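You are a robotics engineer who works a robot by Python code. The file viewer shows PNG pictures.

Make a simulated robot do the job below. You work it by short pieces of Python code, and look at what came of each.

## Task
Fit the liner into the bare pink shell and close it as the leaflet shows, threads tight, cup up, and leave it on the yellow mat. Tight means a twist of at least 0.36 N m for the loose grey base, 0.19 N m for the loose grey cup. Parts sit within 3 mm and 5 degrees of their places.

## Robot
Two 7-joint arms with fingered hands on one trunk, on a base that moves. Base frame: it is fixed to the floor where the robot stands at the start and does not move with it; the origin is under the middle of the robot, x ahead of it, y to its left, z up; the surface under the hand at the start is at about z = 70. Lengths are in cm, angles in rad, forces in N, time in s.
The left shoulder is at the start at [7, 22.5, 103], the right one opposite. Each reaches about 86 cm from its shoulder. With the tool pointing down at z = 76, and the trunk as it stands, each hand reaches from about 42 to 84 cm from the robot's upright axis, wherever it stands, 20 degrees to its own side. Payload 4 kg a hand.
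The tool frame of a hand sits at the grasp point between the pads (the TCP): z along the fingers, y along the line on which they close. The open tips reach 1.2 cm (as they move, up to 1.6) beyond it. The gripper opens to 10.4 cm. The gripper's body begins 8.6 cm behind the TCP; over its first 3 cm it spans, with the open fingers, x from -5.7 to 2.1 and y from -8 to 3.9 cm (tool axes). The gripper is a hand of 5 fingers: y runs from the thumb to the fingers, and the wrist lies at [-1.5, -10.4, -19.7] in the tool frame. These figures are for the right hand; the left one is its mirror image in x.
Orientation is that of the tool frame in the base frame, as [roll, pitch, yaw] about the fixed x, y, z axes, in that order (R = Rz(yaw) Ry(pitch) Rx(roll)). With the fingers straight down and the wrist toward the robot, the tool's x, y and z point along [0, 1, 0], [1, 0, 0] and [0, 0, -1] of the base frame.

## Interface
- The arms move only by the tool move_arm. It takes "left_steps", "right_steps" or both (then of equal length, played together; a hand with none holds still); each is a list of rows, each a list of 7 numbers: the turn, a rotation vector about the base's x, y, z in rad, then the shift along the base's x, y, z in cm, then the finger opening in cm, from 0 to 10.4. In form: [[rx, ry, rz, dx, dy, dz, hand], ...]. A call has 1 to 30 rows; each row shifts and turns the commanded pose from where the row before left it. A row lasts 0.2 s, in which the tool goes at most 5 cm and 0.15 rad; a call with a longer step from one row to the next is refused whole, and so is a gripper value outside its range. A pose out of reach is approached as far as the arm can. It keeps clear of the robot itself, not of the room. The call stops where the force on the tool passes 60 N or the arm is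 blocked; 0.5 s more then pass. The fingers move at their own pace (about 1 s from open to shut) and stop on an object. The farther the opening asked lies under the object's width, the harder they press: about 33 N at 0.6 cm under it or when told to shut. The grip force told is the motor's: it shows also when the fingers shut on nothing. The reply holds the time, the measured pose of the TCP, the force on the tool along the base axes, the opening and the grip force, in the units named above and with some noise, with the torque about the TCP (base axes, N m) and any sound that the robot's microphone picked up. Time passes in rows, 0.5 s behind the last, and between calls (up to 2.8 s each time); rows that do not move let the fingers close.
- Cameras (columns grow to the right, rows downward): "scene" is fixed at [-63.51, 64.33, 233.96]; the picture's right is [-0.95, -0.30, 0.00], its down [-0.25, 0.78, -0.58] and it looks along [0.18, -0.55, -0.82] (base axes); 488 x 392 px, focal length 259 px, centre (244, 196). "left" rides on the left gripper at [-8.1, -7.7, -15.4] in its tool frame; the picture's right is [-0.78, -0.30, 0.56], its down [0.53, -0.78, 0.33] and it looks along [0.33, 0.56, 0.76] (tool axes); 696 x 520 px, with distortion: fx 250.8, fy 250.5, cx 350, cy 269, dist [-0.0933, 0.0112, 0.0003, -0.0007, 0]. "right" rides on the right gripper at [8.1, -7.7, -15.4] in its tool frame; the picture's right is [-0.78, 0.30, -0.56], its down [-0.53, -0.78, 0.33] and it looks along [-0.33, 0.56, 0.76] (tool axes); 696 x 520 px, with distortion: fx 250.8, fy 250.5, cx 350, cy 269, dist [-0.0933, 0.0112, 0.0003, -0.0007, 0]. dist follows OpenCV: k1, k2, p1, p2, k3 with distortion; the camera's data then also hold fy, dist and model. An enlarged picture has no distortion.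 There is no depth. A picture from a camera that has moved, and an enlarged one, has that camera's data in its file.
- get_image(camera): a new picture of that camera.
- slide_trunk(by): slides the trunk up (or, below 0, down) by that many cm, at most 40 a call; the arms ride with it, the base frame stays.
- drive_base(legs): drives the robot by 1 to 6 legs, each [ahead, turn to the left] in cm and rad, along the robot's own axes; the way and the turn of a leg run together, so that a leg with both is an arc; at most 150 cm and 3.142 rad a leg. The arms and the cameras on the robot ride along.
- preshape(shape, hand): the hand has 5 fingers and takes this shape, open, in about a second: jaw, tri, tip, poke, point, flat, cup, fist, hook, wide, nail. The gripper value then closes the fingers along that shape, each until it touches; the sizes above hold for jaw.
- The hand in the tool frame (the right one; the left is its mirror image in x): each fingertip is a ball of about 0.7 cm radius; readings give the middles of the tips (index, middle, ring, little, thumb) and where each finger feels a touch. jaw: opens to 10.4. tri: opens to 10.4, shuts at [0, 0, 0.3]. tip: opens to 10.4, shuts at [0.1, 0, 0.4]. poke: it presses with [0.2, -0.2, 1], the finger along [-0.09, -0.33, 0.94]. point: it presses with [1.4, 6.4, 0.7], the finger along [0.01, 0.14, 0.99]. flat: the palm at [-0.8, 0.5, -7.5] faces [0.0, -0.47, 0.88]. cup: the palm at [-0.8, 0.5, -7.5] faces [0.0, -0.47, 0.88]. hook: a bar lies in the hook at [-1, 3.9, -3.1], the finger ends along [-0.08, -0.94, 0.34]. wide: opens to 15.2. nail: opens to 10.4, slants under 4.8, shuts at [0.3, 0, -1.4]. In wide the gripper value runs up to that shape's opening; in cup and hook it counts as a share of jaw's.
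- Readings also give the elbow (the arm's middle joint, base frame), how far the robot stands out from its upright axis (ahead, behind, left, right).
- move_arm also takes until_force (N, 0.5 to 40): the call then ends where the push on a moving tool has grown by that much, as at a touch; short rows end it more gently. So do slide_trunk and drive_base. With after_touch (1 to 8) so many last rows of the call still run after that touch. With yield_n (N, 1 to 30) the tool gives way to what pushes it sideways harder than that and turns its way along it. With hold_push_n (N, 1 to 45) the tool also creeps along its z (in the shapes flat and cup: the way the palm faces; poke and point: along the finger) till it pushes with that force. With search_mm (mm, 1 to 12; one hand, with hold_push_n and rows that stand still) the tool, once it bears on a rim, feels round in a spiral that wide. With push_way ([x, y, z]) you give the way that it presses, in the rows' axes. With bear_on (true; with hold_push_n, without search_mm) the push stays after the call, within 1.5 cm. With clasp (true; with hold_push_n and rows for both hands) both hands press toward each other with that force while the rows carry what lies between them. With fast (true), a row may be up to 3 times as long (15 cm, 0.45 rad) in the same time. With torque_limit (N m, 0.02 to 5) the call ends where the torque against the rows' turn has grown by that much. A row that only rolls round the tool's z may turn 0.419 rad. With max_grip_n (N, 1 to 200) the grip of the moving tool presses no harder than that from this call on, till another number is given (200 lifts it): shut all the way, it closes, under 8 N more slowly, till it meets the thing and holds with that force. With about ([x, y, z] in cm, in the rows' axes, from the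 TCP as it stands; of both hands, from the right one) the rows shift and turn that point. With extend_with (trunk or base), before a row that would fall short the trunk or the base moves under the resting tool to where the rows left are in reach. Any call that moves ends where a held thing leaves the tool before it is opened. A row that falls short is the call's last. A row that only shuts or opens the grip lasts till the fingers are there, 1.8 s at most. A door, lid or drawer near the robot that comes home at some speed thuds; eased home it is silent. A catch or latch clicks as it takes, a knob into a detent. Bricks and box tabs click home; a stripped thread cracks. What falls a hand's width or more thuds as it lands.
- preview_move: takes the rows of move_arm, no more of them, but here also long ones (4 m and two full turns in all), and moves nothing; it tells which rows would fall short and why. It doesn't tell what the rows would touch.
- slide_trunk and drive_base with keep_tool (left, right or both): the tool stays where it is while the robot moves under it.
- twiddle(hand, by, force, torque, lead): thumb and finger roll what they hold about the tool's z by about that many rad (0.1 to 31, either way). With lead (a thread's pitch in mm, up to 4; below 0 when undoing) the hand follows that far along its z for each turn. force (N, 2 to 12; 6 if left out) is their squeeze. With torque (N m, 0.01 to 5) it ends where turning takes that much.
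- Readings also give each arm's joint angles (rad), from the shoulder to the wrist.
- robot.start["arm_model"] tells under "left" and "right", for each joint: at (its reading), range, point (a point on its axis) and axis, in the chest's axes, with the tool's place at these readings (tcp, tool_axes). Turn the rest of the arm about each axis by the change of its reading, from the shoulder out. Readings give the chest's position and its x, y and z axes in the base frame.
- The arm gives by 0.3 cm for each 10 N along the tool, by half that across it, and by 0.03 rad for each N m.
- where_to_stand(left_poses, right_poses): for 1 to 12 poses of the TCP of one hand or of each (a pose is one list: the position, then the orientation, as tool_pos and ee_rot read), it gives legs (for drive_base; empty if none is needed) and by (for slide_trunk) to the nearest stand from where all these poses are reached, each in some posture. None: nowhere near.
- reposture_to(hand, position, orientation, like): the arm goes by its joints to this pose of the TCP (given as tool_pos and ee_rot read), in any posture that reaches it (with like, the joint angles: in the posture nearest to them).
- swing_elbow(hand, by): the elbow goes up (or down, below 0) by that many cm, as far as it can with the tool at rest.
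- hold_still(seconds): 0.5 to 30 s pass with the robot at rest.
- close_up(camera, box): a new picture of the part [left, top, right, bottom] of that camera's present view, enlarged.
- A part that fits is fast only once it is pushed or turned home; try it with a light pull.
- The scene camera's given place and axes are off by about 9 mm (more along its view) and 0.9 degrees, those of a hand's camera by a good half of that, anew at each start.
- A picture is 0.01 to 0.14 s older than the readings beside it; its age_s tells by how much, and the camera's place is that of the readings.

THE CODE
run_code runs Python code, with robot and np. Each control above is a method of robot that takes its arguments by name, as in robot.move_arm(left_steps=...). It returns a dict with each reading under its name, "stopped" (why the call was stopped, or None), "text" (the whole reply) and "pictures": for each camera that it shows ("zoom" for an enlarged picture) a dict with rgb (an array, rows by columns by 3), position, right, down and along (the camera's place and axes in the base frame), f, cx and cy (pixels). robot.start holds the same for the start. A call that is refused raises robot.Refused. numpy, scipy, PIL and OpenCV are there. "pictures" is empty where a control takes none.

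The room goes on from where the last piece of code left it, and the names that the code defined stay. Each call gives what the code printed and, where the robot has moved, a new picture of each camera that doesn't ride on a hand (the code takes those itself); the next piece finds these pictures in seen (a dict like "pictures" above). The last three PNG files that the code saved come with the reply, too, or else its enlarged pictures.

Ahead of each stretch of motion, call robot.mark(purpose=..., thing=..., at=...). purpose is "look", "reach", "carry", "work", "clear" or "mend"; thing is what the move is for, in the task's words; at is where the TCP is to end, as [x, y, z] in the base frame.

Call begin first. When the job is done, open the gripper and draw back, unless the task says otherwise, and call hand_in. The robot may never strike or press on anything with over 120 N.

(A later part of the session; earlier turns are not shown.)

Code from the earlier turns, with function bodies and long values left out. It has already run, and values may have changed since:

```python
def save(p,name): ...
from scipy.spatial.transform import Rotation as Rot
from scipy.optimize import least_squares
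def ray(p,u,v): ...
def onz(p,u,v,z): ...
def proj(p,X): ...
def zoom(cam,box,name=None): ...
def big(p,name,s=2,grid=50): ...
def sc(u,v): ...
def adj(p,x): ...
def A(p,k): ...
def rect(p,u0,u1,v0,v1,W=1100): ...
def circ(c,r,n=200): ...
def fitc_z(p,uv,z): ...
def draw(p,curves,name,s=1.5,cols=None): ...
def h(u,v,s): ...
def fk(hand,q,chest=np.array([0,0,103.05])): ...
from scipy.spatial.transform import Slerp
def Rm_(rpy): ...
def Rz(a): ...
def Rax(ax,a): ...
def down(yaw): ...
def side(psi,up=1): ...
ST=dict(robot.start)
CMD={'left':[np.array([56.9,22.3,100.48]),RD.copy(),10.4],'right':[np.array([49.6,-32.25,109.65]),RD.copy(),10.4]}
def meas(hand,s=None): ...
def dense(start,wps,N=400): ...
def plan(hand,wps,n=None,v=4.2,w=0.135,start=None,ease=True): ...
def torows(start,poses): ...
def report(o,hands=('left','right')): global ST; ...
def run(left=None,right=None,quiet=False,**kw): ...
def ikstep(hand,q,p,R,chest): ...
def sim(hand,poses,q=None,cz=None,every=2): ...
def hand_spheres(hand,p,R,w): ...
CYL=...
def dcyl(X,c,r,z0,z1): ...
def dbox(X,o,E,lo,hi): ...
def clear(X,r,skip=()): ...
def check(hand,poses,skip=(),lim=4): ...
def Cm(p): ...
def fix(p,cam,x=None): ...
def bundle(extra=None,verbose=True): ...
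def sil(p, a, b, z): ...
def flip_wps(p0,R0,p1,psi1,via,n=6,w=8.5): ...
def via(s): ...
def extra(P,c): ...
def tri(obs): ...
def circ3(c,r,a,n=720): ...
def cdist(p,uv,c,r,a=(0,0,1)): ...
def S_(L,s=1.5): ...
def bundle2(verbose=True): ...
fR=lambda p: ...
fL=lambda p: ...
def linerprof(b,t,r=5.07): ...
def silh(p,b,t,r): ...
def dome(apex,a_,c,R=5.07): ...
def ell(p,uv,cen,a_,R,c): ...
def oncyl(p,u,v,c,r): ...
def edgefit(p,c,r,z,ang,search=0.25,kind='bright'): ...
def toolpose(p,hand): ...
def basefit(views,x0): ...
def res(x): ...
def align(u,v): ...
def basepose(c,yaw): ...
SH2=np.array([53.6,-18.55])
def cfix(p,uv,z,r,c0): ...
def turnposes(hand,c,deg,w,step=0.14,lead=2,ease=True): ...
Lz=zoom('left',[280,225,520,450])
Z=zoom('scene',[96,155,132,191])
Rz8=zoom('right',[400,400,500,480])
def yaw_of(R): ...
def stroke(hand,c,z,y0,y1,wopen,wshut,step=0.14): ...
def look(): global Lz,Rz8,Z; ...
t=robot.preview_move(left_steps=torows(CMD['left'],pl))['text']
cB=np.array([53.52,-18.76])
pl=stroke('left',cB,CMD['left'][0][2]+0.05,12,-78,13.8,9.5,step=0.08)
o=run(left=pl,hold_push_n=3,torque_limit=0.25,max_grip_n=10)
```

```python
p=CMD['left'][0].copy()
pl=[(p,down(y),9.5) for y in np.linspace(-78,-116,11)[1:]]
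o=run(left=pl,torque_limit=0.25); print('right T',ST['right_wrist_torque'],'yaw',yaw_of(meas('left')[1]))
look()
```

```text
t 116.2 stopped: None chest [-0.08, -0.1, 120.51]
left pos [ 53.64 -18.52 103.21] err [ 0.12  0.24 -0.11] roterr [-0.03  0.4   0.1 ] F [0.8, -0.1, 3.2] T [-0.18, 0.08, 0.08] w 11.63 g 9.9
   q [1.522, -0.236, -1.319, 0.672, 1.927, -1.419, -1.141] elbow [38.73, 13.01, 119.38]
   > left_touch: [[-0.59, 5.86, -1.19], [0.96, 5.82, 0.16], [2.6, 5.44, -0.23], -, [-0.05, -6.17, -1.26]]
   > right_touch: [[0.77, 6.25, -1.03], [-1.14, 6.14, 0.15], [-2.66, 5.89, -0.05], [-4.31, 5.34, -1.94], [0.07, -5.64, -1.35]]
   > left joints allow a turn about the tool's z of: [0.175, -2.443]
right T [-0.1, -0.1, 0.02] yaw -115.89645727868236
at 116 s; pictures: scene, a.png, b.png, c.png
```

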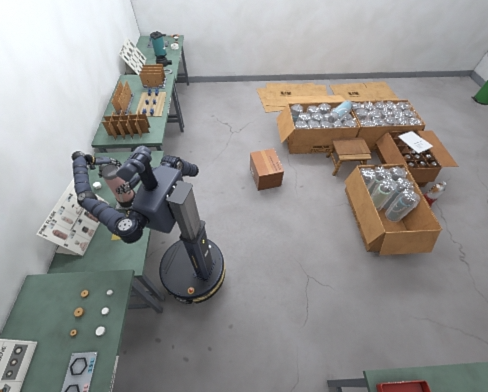

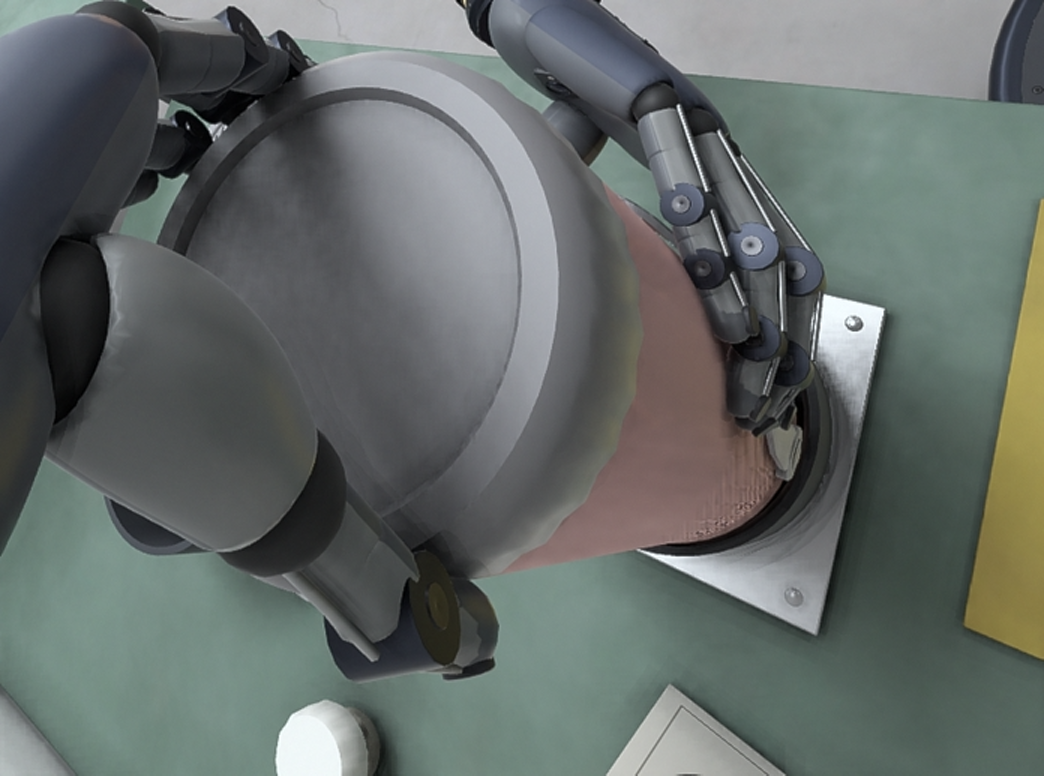

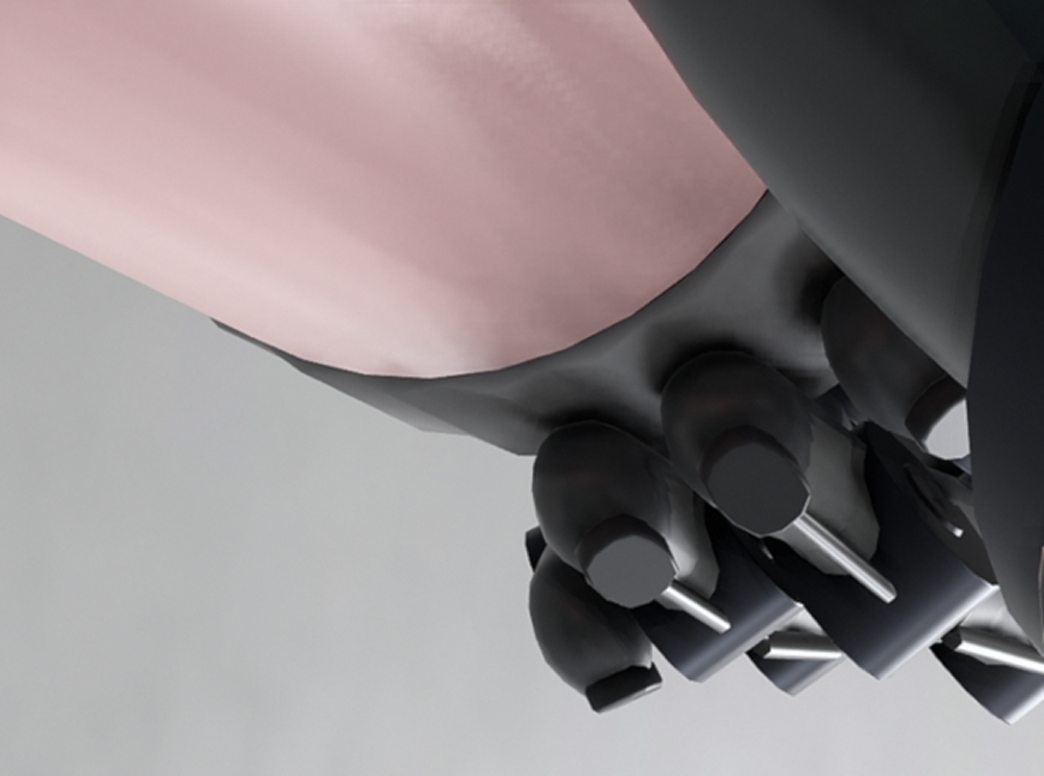

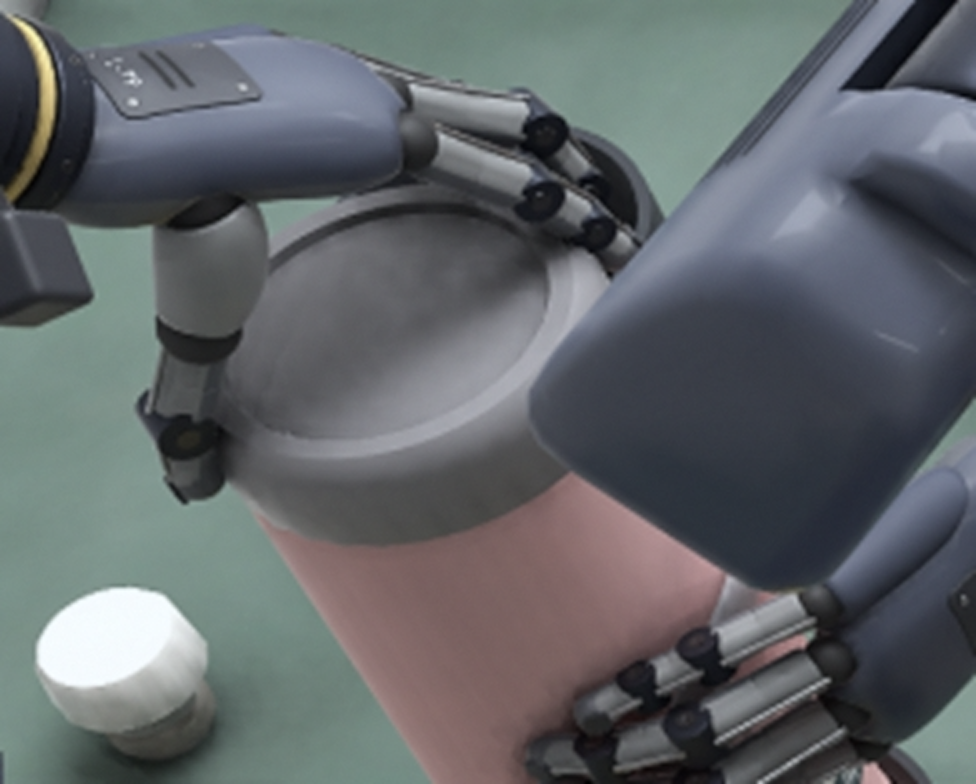

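```python
CMD['left'][0][2]=103.12
pl=stroke('left',cB,103.15,12,-66,13.8,9.5,step=0.07); print(len(pl))
o=run(left=pl,torque_limit=0.25,max_grip_n=12); print('right T',ST['right_wrist_torque'],'yaw',yaw_of(meas('left')[1]))
look()
```

```text
29
t 124.6 stopped: stopped in row 26 (left hand): the torque grew by the amount asked; the commanded pose is now the measured one chest [-0.07, 0.01, 119.9]
left pos [ 53.58 -18.53 103.3 ] err [0.06 0.23 0.15] roterr [-0.75 -0.27 16.74] F [1.5, -1.1, -0.1] T [0.0, 0.04, 0.16] w 11.68 g 12.1
   q [1.62, 0.002, -1.543, 1.377, 1.26, -1.042, 0.609] elbow [40.22, 20.37, 121.73]
   > left_touch: [[-0.77, 5.8, -1.18], [1.1, 5.78, 0.08], [2.53, 5.31, 0.15], -, [0.03, -6.18, -1.16]]
   > right_touch: [[0.67, 6.37, -1.1], [-1.11, 6.05, 0.14], [-2.64, 5.91, 0.07], [-4.27, 5.29, -1.91], [0.09, -5.63, -1.5]]
   > left joints allow a turn about the tool's z of: [1.222, -1.222]
   > stopped in row 26 (left hand): the torque grew by the amount asked; the commanded pose is now the measured one
right T [-0.11, -0.08, -0.07] yaw -49.26036422075314
at 125 s; pictures: scene, a.png, b.png, c.png
```

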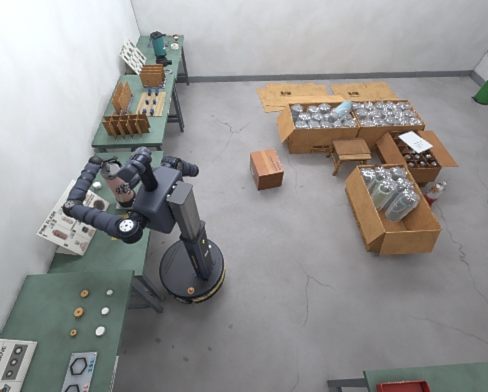

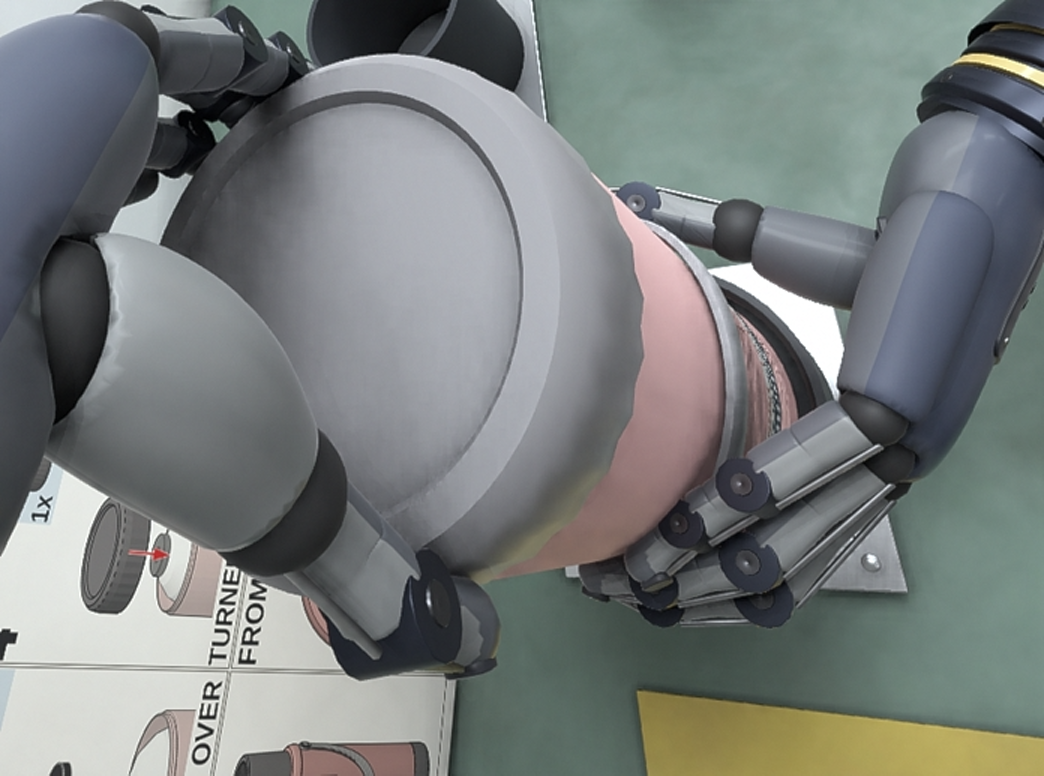

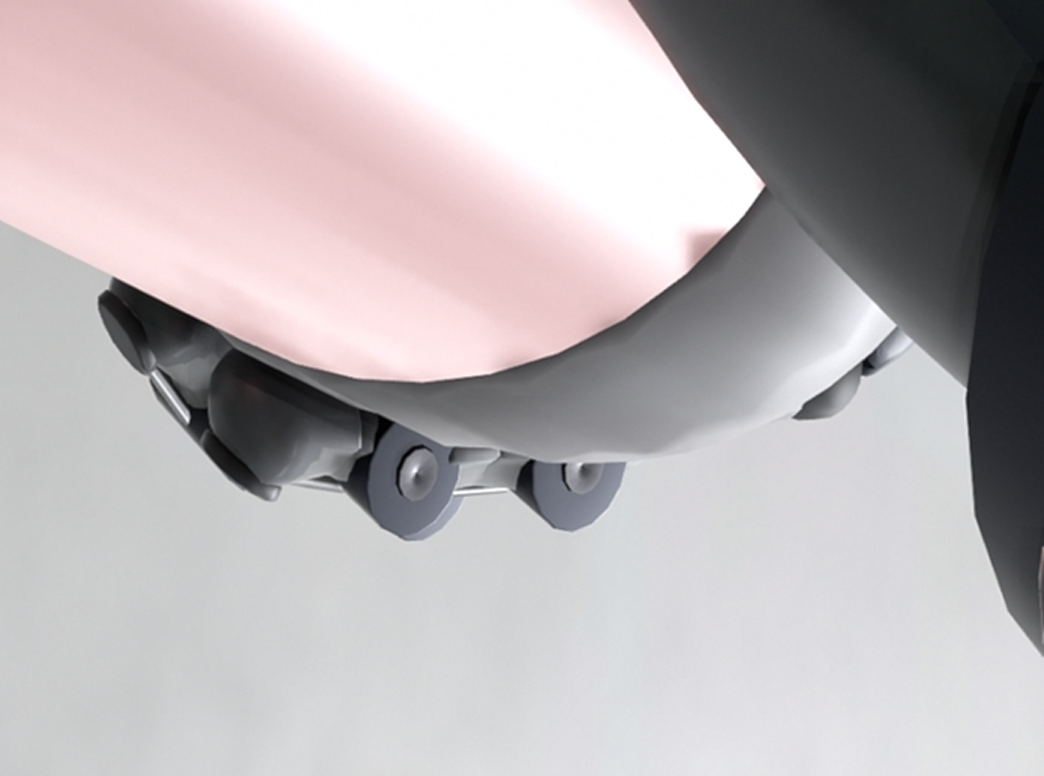

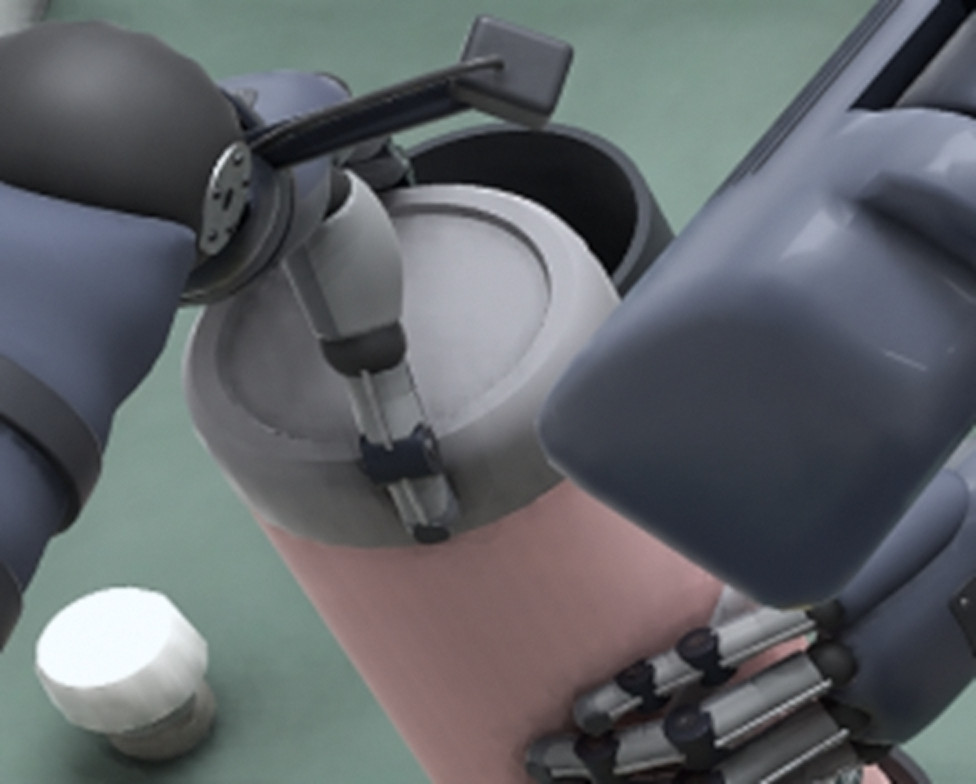

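```python
def nudge(hand,deg,w,n,**kw):
    p,R=CMD[hand][0].copy(),CMD[hand][1].copy()
    ps=[(p,Rz(deg*(k+1)/n)@R,w) for k in range(n)]
    a={hand+'_steps':torows(CMD[hand],ps)}
    o=robot.move_arm(**a,**kw); global ST; ST={**ST,**{k:v for k,v in o.items() if k!='pictures'}}
    CMD[hand]=[p,ps[-1][1],w]
    if o['stopped']: CMD[hand][0],CMD[hand][1]=meas(hand)
    other='left' if hand=='right' else 'right'
    print('t',o['time'],o['stopped'],'yaw %.1f'%yaw_of(meas(hand)[1]),'T',o[hand+'_wrist_torque'],'F',o[hand+'_wrist_force'],'other T',o[other+'_wrist_torque'],[l for l in o['text'].split('\n') if 'sound' in l or 'crack' in l or 'click' in l])
    return o
o=nudge('left',-4,9.5,3,torque_limit=0.45,max_grip_n=18)
```

```text
t 125.5 None yaw -52.8 T [0.18, 0.25, 0.38] F [-0.7, 1.8, 3.3] other T [-0.08, -0.12, -0.19] []
at 126 s; pictures: scene
```

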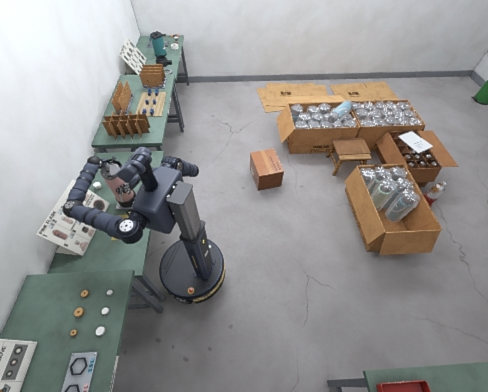

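```python
o=nudge('left',-4,9.5,3,torque_limit=0.3)
```

```text
t 126.4 None yaw -56.3 T [0.04, 0.07, 0.44] F [-0.8, 1.8, 2.7] other T [-0.05, 0.01, -0.27] []
at 126 s; pictures: scene
```

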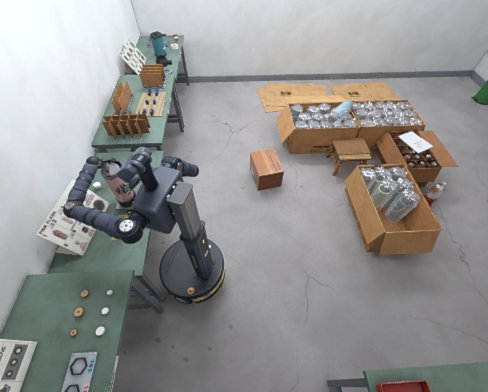

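```python
o=nudge('left',-4.5,9.5,3,torque_limit=0.25)
```

```text
t 127.2 None yaw -61.1 T [0.11, 0.02, 0.53] F [-0.6, 1.5, 2.2] other T [-0.1, -0.09, -0.36] []
at 127 s; pictures: scene
```

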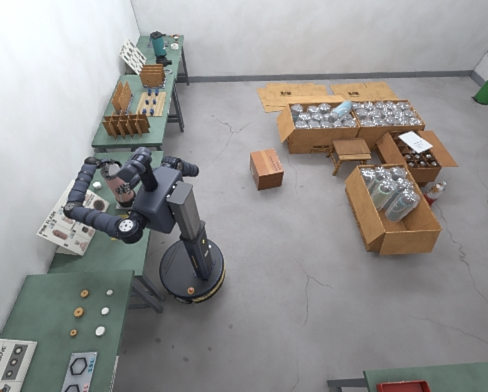

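```python
CMD['right'][0]=np.array([52.58,-19.1,88.93]); CMD['right'][1]=meas('right')[1]; print(meas('right')[0])
pR,RR=CMD['right'][0].copy(),CMD['right'][1].copy()
ax0=np.array([0.2,0.1,34.]); ax0/=np.linalg.norm(ax0)
FA=RR.T@ax0; FB=RR.T@(np.array([53.55,-18.52,105.05])-pR)   # direction to the base, and the base's centre, in the tool frame
print(FA,FB,'axis at grip',RR.T@(np.array([53.45,-18.57,88.9])-pR))
MAT=np.mean([[53.25,-4.6],[46.25,14.03],[27.6,6.97],[34.67,-11.8]],axis=0); print('mat',MAT)
def flaskpose(cbase,psi):
    R=side(psi)@align(FA,np.array([-1.,0,0])); return np.asarray(cbase)-R@FB,R
pE,RE=flaskpose([*MAT,73.0],76); print(pE)
def flipup(p0,R0_,p1,R1,zs,xs,w):
    Rend0=R0_@Rax([0,0,1],180); dR=Rot.from_matrix(R1@Rend0.T).as_rotvec(); out=[]; n=len(zs)
    for k in range(1,n+1):
        s_=k/n; out.append((np.r_[p0[:2]+(p1[:2]-p0[:2])*xs[k-1],zs[k-1]],Rot.from_rotvec(dR*s_).as_matrix()@R0_@Rax([0,0,1],180*s_),w))
    return out
up=pR+[0,0,8.5]
wps=[(pR+[0,0,4],RR,9.0),(up,RR,9.0)]+flipup(up,RR,pE,RE,[99,99.5,99.5,98.5,96,pE[2]+1.5],[0.08,0.27,0.5,0.72,0.9,1],9.0)+[(pE,RE,9.0)]
pr=plan('right',wps,v=3.0,w=0.135); print(len(pr))
def flask_spheres(p,R):
    b=p+R@FB; a_=-(R@FA); S=[]
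    e1=np.cross(a_,[0.3,0.5,0.8]); e1/=np.linalg.norm(e1); e2=np.cross(a_,e1)
    for s_,r in[(0,5.5),(0.6,6.1),(7,6.1),(14,6.1),(21,6.6),(28,6.3),(31,4.3),(34.6,3.2)]:
        for t_ in np.linspace(0,2*np.pi,16,endpoint=False): S.append(b+a_*s_+r*(np.cos(t_)*e1+np.sin(t_)*e2))
    return np.array(S),np.zeros(len(S))
CYL.pop('shell',None); CYL['nest'][3]=77
for i,(p_,R_,w_) in enumerate(pr):
    if i%2==0: print(i,p_,{k:round(float(v),1) for k,v in clear(*flask_spheres(p_,R_)).items() if v<6})
check('right',[(p_,R_,12.1) for p_,R_,w_ in pr]); sim('right',pr,every=4)
print(robot.preview_move(right_steps=torows(CMD['right'],pr[:30]))['text'])
```

```text
[ 52.41 -19.08  89.03]
[-1.   -0.03  0.04] [-16.07  -0.3    1.64] axis at grip [0.05 0.24 0.99]
mat [40.44  1.15]
[39.97  0.24 89.13]
30
0 [ 52.58 -19.1   90.25] {'nest': -1.8, 'table': 1.8}
2 [ 52.58 -19.1   95.68] {'nest': 0.2}
4 [ 52.42 -18.85  98.31] {'nest': 2.6}
6 [ 51.83 -17.95  98.87] {'nest': 3.8}
8 [ 51.01 -16.69  99.22] {}
10 [ 49.76 -14.78  99.47] {}
12 [ 48.45 -12.76  99.5 ] {}
14 [ 47.02 -10.57  99.5 ] {}
16 [45.63 -8.44 99.43] {}
18 [44.27 -6.36 98.92] {}
20 [43.03 -4.45 98.19] {}
22 [41.87 -2.68 97.04] {}
24 [40.98 -1.31 95.5 ] {}
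26 [40.22 -0.14 93.44] {}
28 [39.97  0.24 90.15] {'table': 4.0}
right 30 rows; clearance {}
0 tcp [ 52.58 -19.1   90.25] q [-0.07  0.7  -0.22  1.79 -0.85  0.65 -0.12] elb [  7.18 -43.36  94.27] wr [ 36.99 -35.1   91.45] e 0.000
4 tcp [ 52.42 -18.85  98.31] q [-0.02  0.8  -0.19  1.91 -0.74  0.63  0.12] elb [  8.5  -45.89  96.6 ] wr [ 37.87 -35.83  97.94] e 0.000
8 tcp [ 51.01 -16.69  99.22] q [-0.01  0.66 -0.18  1.81 -0.47  0.83  0.26] elb [  8.68 -42.36  93.55] wr [ 38.77 -34.67  94.01] e 0.000
12 tcp [ 48.45 -12.76  99.5 ] q [-0.06  0.54 -0.25  1.82 -0.27  0.82  0.47] elb [  7.32 -39.14  91.36] wr [ 36.94 -29.79  90.68] e 0.000
16 tcp [45.63 -8.44 99.43] q [-0.14  0.46 -0.34  1.9  -0.09  0.69  0.69] elb [  4.76 -36.46  90.03] wr [ 33.17 -23.93  89.18] e 0.000
20 tcp [43.03 -4.45 98.19] q [-0.23  0.4  -0.43  2.    0.07  0.47  0.88] elb [  1.87 -34.64  89.59] wr [ 28.77 -19.11  89.13] e 0.000
24 tcp [40.98 -1.31 95.5 ] q [-0.29  0.39 -0.5   2.09  0.25  0.18  1.08] elb [ -0.12 -34.05  89.77] wr [ 25.51 -16.51  90.01] e 0.000
28 tcp [39.97  0.24 90.15] q [-0.27  0.43 -0.56  2.07  0.45 -0.04  1.28] elb [  0.52 -35.4   90.17] wr [ 25.1  -16.43  89.09] e 0.000
29 tcp [39.97  0.24 89.13] q [-0.26  0.44 -0.57  2.03  0.45 -0.01  1.28] elb [  0.72 -35.57  90.2 ] wr [ 25.1  -16.43  88.06] e 0.000
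every row is in reach
right fingertips at the last pose, as now bent (base frame): [[46.3, -1.7, 90.0], [46.1, -1.3, 88.4], [46.0, -1.5, 86.7], [45.0, -3.2, 85.3], [33.9, 1.8, 89.0]]
at 127 s; pictures: scene
```

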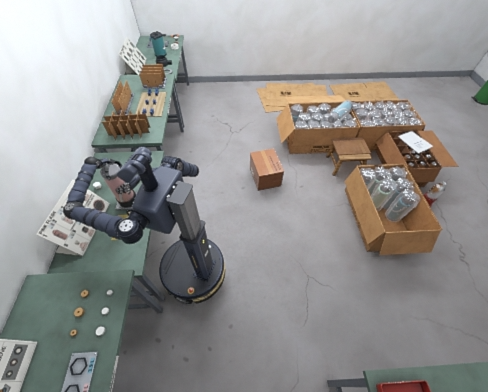

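```python
CMD['left'][0]=np.array([53.58,-18.6,103.25]); p,R=CMD['left'][0].copy(),CMD['left'][1].copy()
RW=side(-85,-1); wait=np.array([40.,24,108])
sl=Slerp([0,1],Rot.from_matrix([R,RW]))
pl=[(p,R,13.8)]+plan('left',[(p+[0,0,4.5],R,14.2),(np.array([51.5,-10,112.]),sl(0.15).as_matrix(),15),(np.array([45.5,8,112.]),sl(0.58).as_matrix(),15.2),(wait,RW,15.2)],start=[p,R,13.8],v=4.4,w=0.14)
lift=plan('right',[(up,RR,9.0)],v=1.6)
pr=[(pR,RR,9.0)]*(len(pl)-len(lift))+lift
for l_,r_ in zip(pl,pr):
    X,rr=hand_spheres('left',*l_); print('%.1f'%(dcyl(X,SH2,6.1,70,105.1+r_[0][2]-pR[2])-rr).min(),end=' ')
check('left',pl); sim('left',pl,every=4)
t=robot.preview_move(left_steps=torows(CMD['left'],pl),right_steps=torows(CMD['right'],pr))['text']; print(t)
assert 'every row is in reach' in t
robot.mark(purpose='carry',thing='flask',at=[40.0,0.25,86.3])
o=run(left=pl,right=pr); print(ST['right_fingertips'])
L16=robot.get_image(camera='left')['pictures']['left']; big(L16,'a.png',1.5)
R9=robot.get_image(camera='right')['pictures']['right']; big(R9,'b.png',1.5)
Z=zoom('scene',[85,145,160,215]); big(Z,'c.png',2)
```

```text
0.5 0.7 2.7 4.9 6.2 6.6 7.7 9.6 12.0 14.7 17.7 20.6 23.3 26.3 29.5 32.9 35.2 36.4 left 18 rows; clearance {}
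0 tcp [ 53.58 -18.6  103.25] q [ 1.58  0.01 -1.49  1.32  1.4  -1.01  0.28] elb [ 40.01  20.92 120.39] wr [ 49.89  -8.43 122.82] e 0.000
4 tcp [ 51.79 -11.07 111.91] q [ 1.62  0.31 -1.34  1.61  1.51 -1.04  0.43] elb [ 38.94  30.73 121.94] wr [ 48.65   2.24 129.6 ] e 0.000
8 tcp [ 47.73   1.64 112.  ] q [ 1.35  0.87 -1.18  2.03  1.6  -0.75  0.66] elb [ 29.3   46.53 115.73] wr [ 43.8   20.26 123.75] e 0.000
12 tcp [ 43.79  13.03 111.5 ] q [ 0.88  1.38 -0.95  2.23  2.26 -0.34  0.29] elb [ 13.66  54.63 115.85] wr [ 36.58  33.67 116.2 ] e 0.000
16 tcp [ 40.32  23.08 108.36] q [-0.79  1.18  0.51  2.23  2.86 -0.43 -0.19] elb [ -0.14  53.36 110.41] wr [ 28.65  42.13 107.31] e 0.000
17 tcp [ 40.  24. 108.] q [-0.81  1.13  0.53  2.22  2.86 -0.45 -0.17] elb [ -1.32  52.83 109.68] wr [ 27.88  42.73 106.5 ] e 0.000
every row is in reach
left fingertips at the last pose, as now bent (base frame): [[46.5, 24.7, 108.6], [46.5, 24.5, 106.9], [45.9, 24.5, 105.3], [45.6, 26.4, 103.7], [33.4, 23.7, 108.0]]
right fingertips at the last pose, as now bent (base frame): [[50.1, -12.8, 96.7], [50.5, -13.0, 98.3], [50.3, -13.1, 100.0], [48.7, -14.2, 101.5], [54.5, -25.0, 97.7]]
t 133.8 stopped: None chest [0.12, -0.02, 120.0]
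left pos [ 39.99  23.94 107.85] err [-0.01 -0.06 -0.15] roterr [ 0.18 -0.21 -0.2 ] F [-0.4, 0.1, -0.4] T [0.05, 0.02, -0.01] w 15.22 g 0.0
   q [-0.709, 1.047, 0.485, 2.218, 2.632, -0.501, 0.024] elbow [-2.08, 51.69, 106.81]
right pos [ 52.39 -19.18  97.3 ] err [-0.19 -0.08 -0.13] roterr [0.09 0.28 0.4 ] F [0.5, -1.0, -7.0] T [-0.05, 0.05, -0.01] w 11.57 g 32.7
   q [-0.03, 0.859, -0.229, 1.963, -0.852, 0.529, 0.077] elbow [8.24, -47.33, 97.96]
   > right_touch: [[0.97, 6.35, -1.22], [-0.8, 5.97, 0.22], [-2.53, 5.8, 0.02], -, [0.39, -5.55, -1.43]]
   > left joints allow a turn about the tool's z of: [3.316, -2.443]
   > right joints allow a turn about the tool's z of: [2.443, -0.524]
[[0.79, 6.83, -0.4], [-0.91, 6.47, 0.14], [-2.5, 6.34, -0.15], [-4.27, 6.05, -2.13], [0.29, -5.99, 0.06]]
at 134 s; pictures: scene, a.png, b.png, c.png
```

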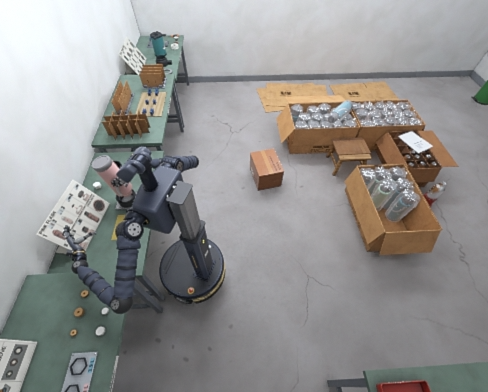

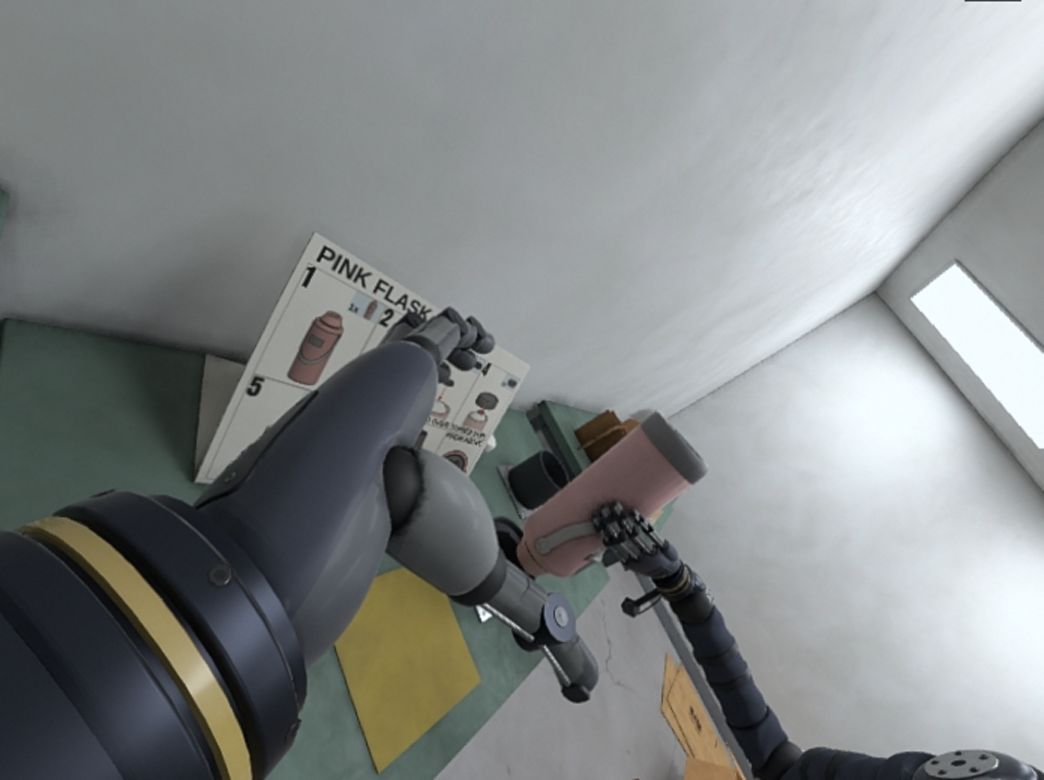

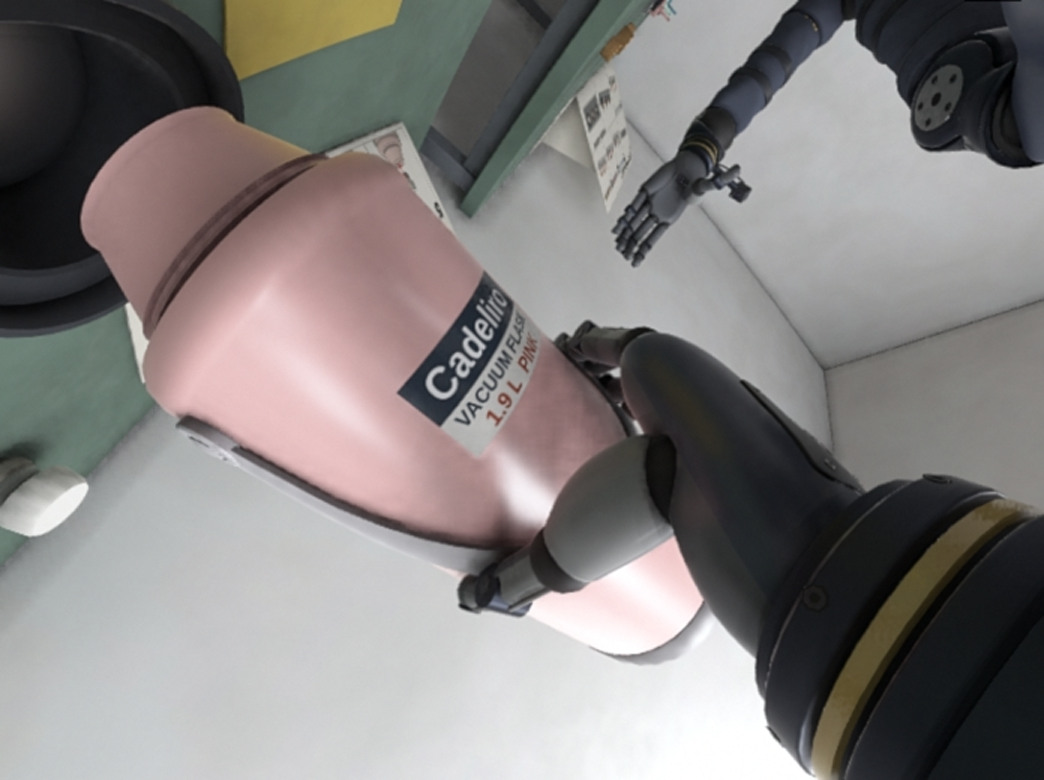

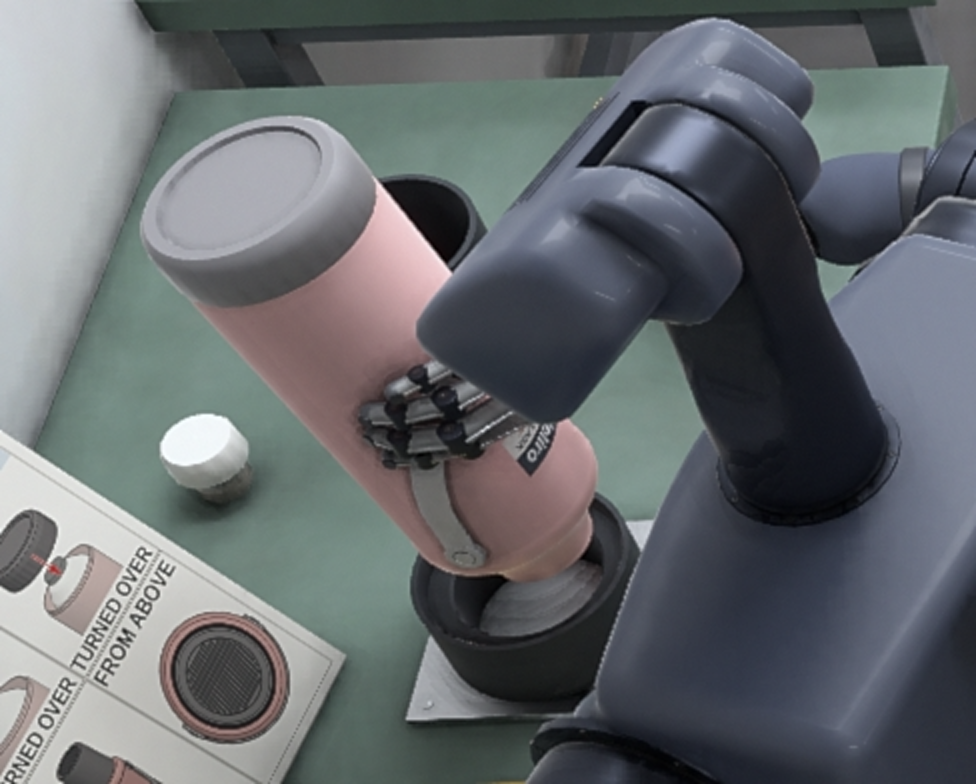

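```python
Z2_=zoom('scene',[85,145,160,215]); print('scene change',np.abs(np.asarray(Z2_['rgb']).astype(float)-np.asarray(Z['rgb'])).mean()); big(Z2_,'c.png',2)
R10=robot.get_image(camera='right')['pictures']['right']; print('hand cam change',np.abs(np.asarray(R10['rgb']).astype(float)-np.asarray(R9['rgb'])).mean())
Lf=zoom('left',[325,255,490,420]); big(Lf,'a.png',1.5)
big(R10,'b.png',1.5)
```

```text
scene change 0.8006753931080629
hand cam change 2.2774655540819335
at 134 s; pictures: c.png, a.png, b.png
```

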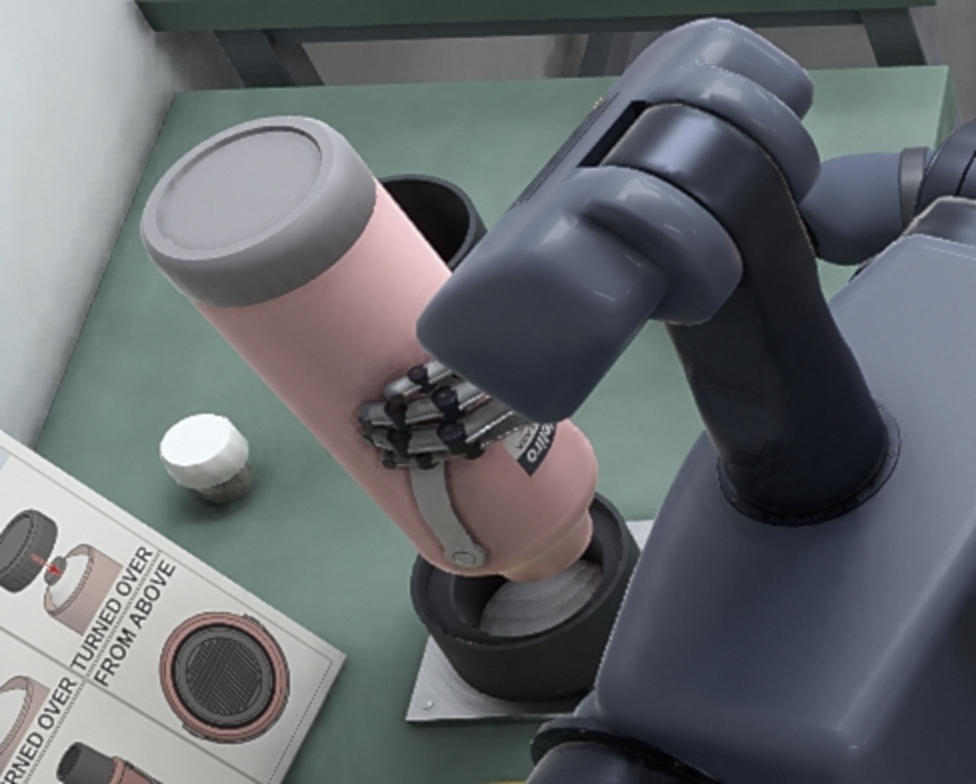

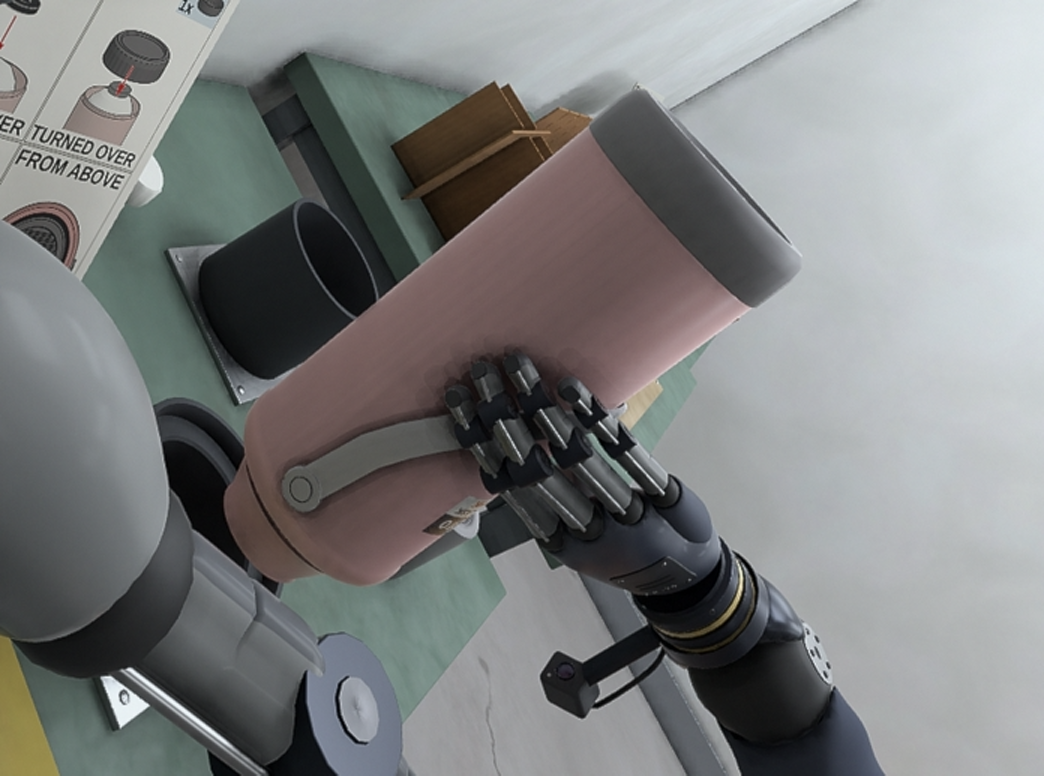

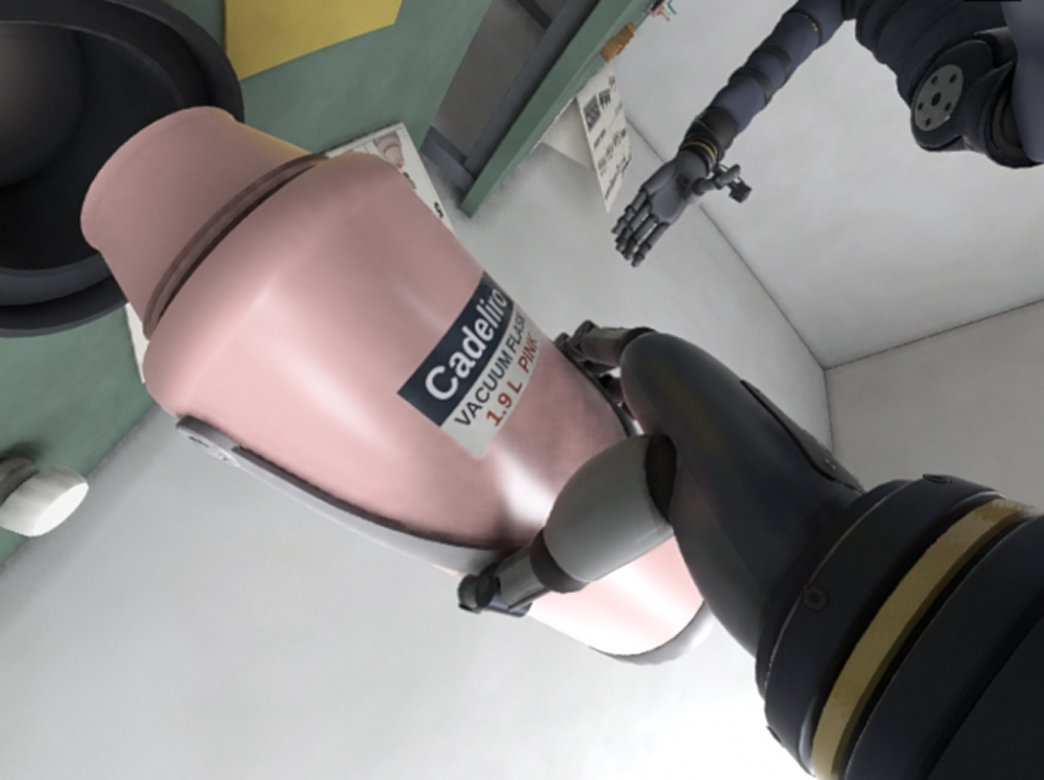

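```python
Lff=fix(Lf,'left'); Zs=fix(Z,'scene'); R9f=fix(R9,'right')
def axisfit(sils,circs,x0):
    def res(x):
        b=x[:3]; a_=np.array([x[3],x[4],x0[5]]); a_/=np.linalg.norm(a_); out=[]   # b: centre of the base's face, a_: toward the neck
        for p,uv,r,wt in sils:
            for u,v in uv:
                o,d=ray(p,u,v); n=np.cross(d,a_); n/=np.linalg.norm(n); out.append((abs((o-b)@n)-r)*wt)
        for p,uv,r,s_,wt in circs: out+=list(np.array(cdist(p,uv,b+a_*s_,r,a_))*wt)
        return out
    so=least_squares(res,x0[:5],x_scale=[1,1,1,0.05,0.05],jac='3-point'); a_=np.array([so.x[3],so.x[4],x0[5]]); a_/=np.linalg.norm(a_)
    print(np.round(so.fun,2)); return so.x[:3],a_
sils=[(Lff,S_([(585,132),(450,240),(300,362),(748,310),(660,376),(440,545)]),6.03,1),
      (Zs,S_([(195,305),(290,408),(410,540),(380,187),(450,268)],2),6.03,0.6),
      (R9f,S_([(415,188),(480,268),(545,335),(540,615),(585,643)]),6.03,1)]
circs=[(Zs,S_([(160,222),(175,180),(215,145),(270,125),(305,131),(321,160),(305,205),(260,240),(205,257),(172,248)],2),4.70,0,0.6),
       (Lff,S_([(590,131),(615,170),(660,225),(710,276),(750,307)]),6.05,3.35,1)]
b,a_=axisfit(sils,circs,[56,-18,113,-0.15,0,-1]); print('base centre',b,'axis',a_,'tilt',np.degrees(np.arccos(-a_[2])))
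pR,RR=meas('right'); print('in tool: base',RR.T@(b-pR),'axis',RR.T@a_); s_=-(RR.T@(b-pR))[0]/(RR.T@a_)[0]; print('at x=0',RR.T@(b+a_*s_-pR),s_)
```

```text
[-0.13  0.05  0.18 -0.14 -0.09  0.2  -0.1  -0.07  0.03  0.    0.11  0.12 -0.14 -0.02 -0.29 -0.01  0.02 -0.09 -0.16 -0.25 -0.21  0.   -0.02 -0.   -0.05 -0.02
 -0.01 -0.08 -0.13 -0.07  0.05]
base centre [ 56.05 -17.69 112.33] axis [-0.16 -0.05 -0.99] tilt 9.383063330008243
in tool: base [-14.91  -0.22   4.38] axis [ 0.98  0.03 -0.19]
at x=0 [-0.    0.27  1.47] 15.20266636554213
at 134 s; pictures: none, as the robot has not moved
```

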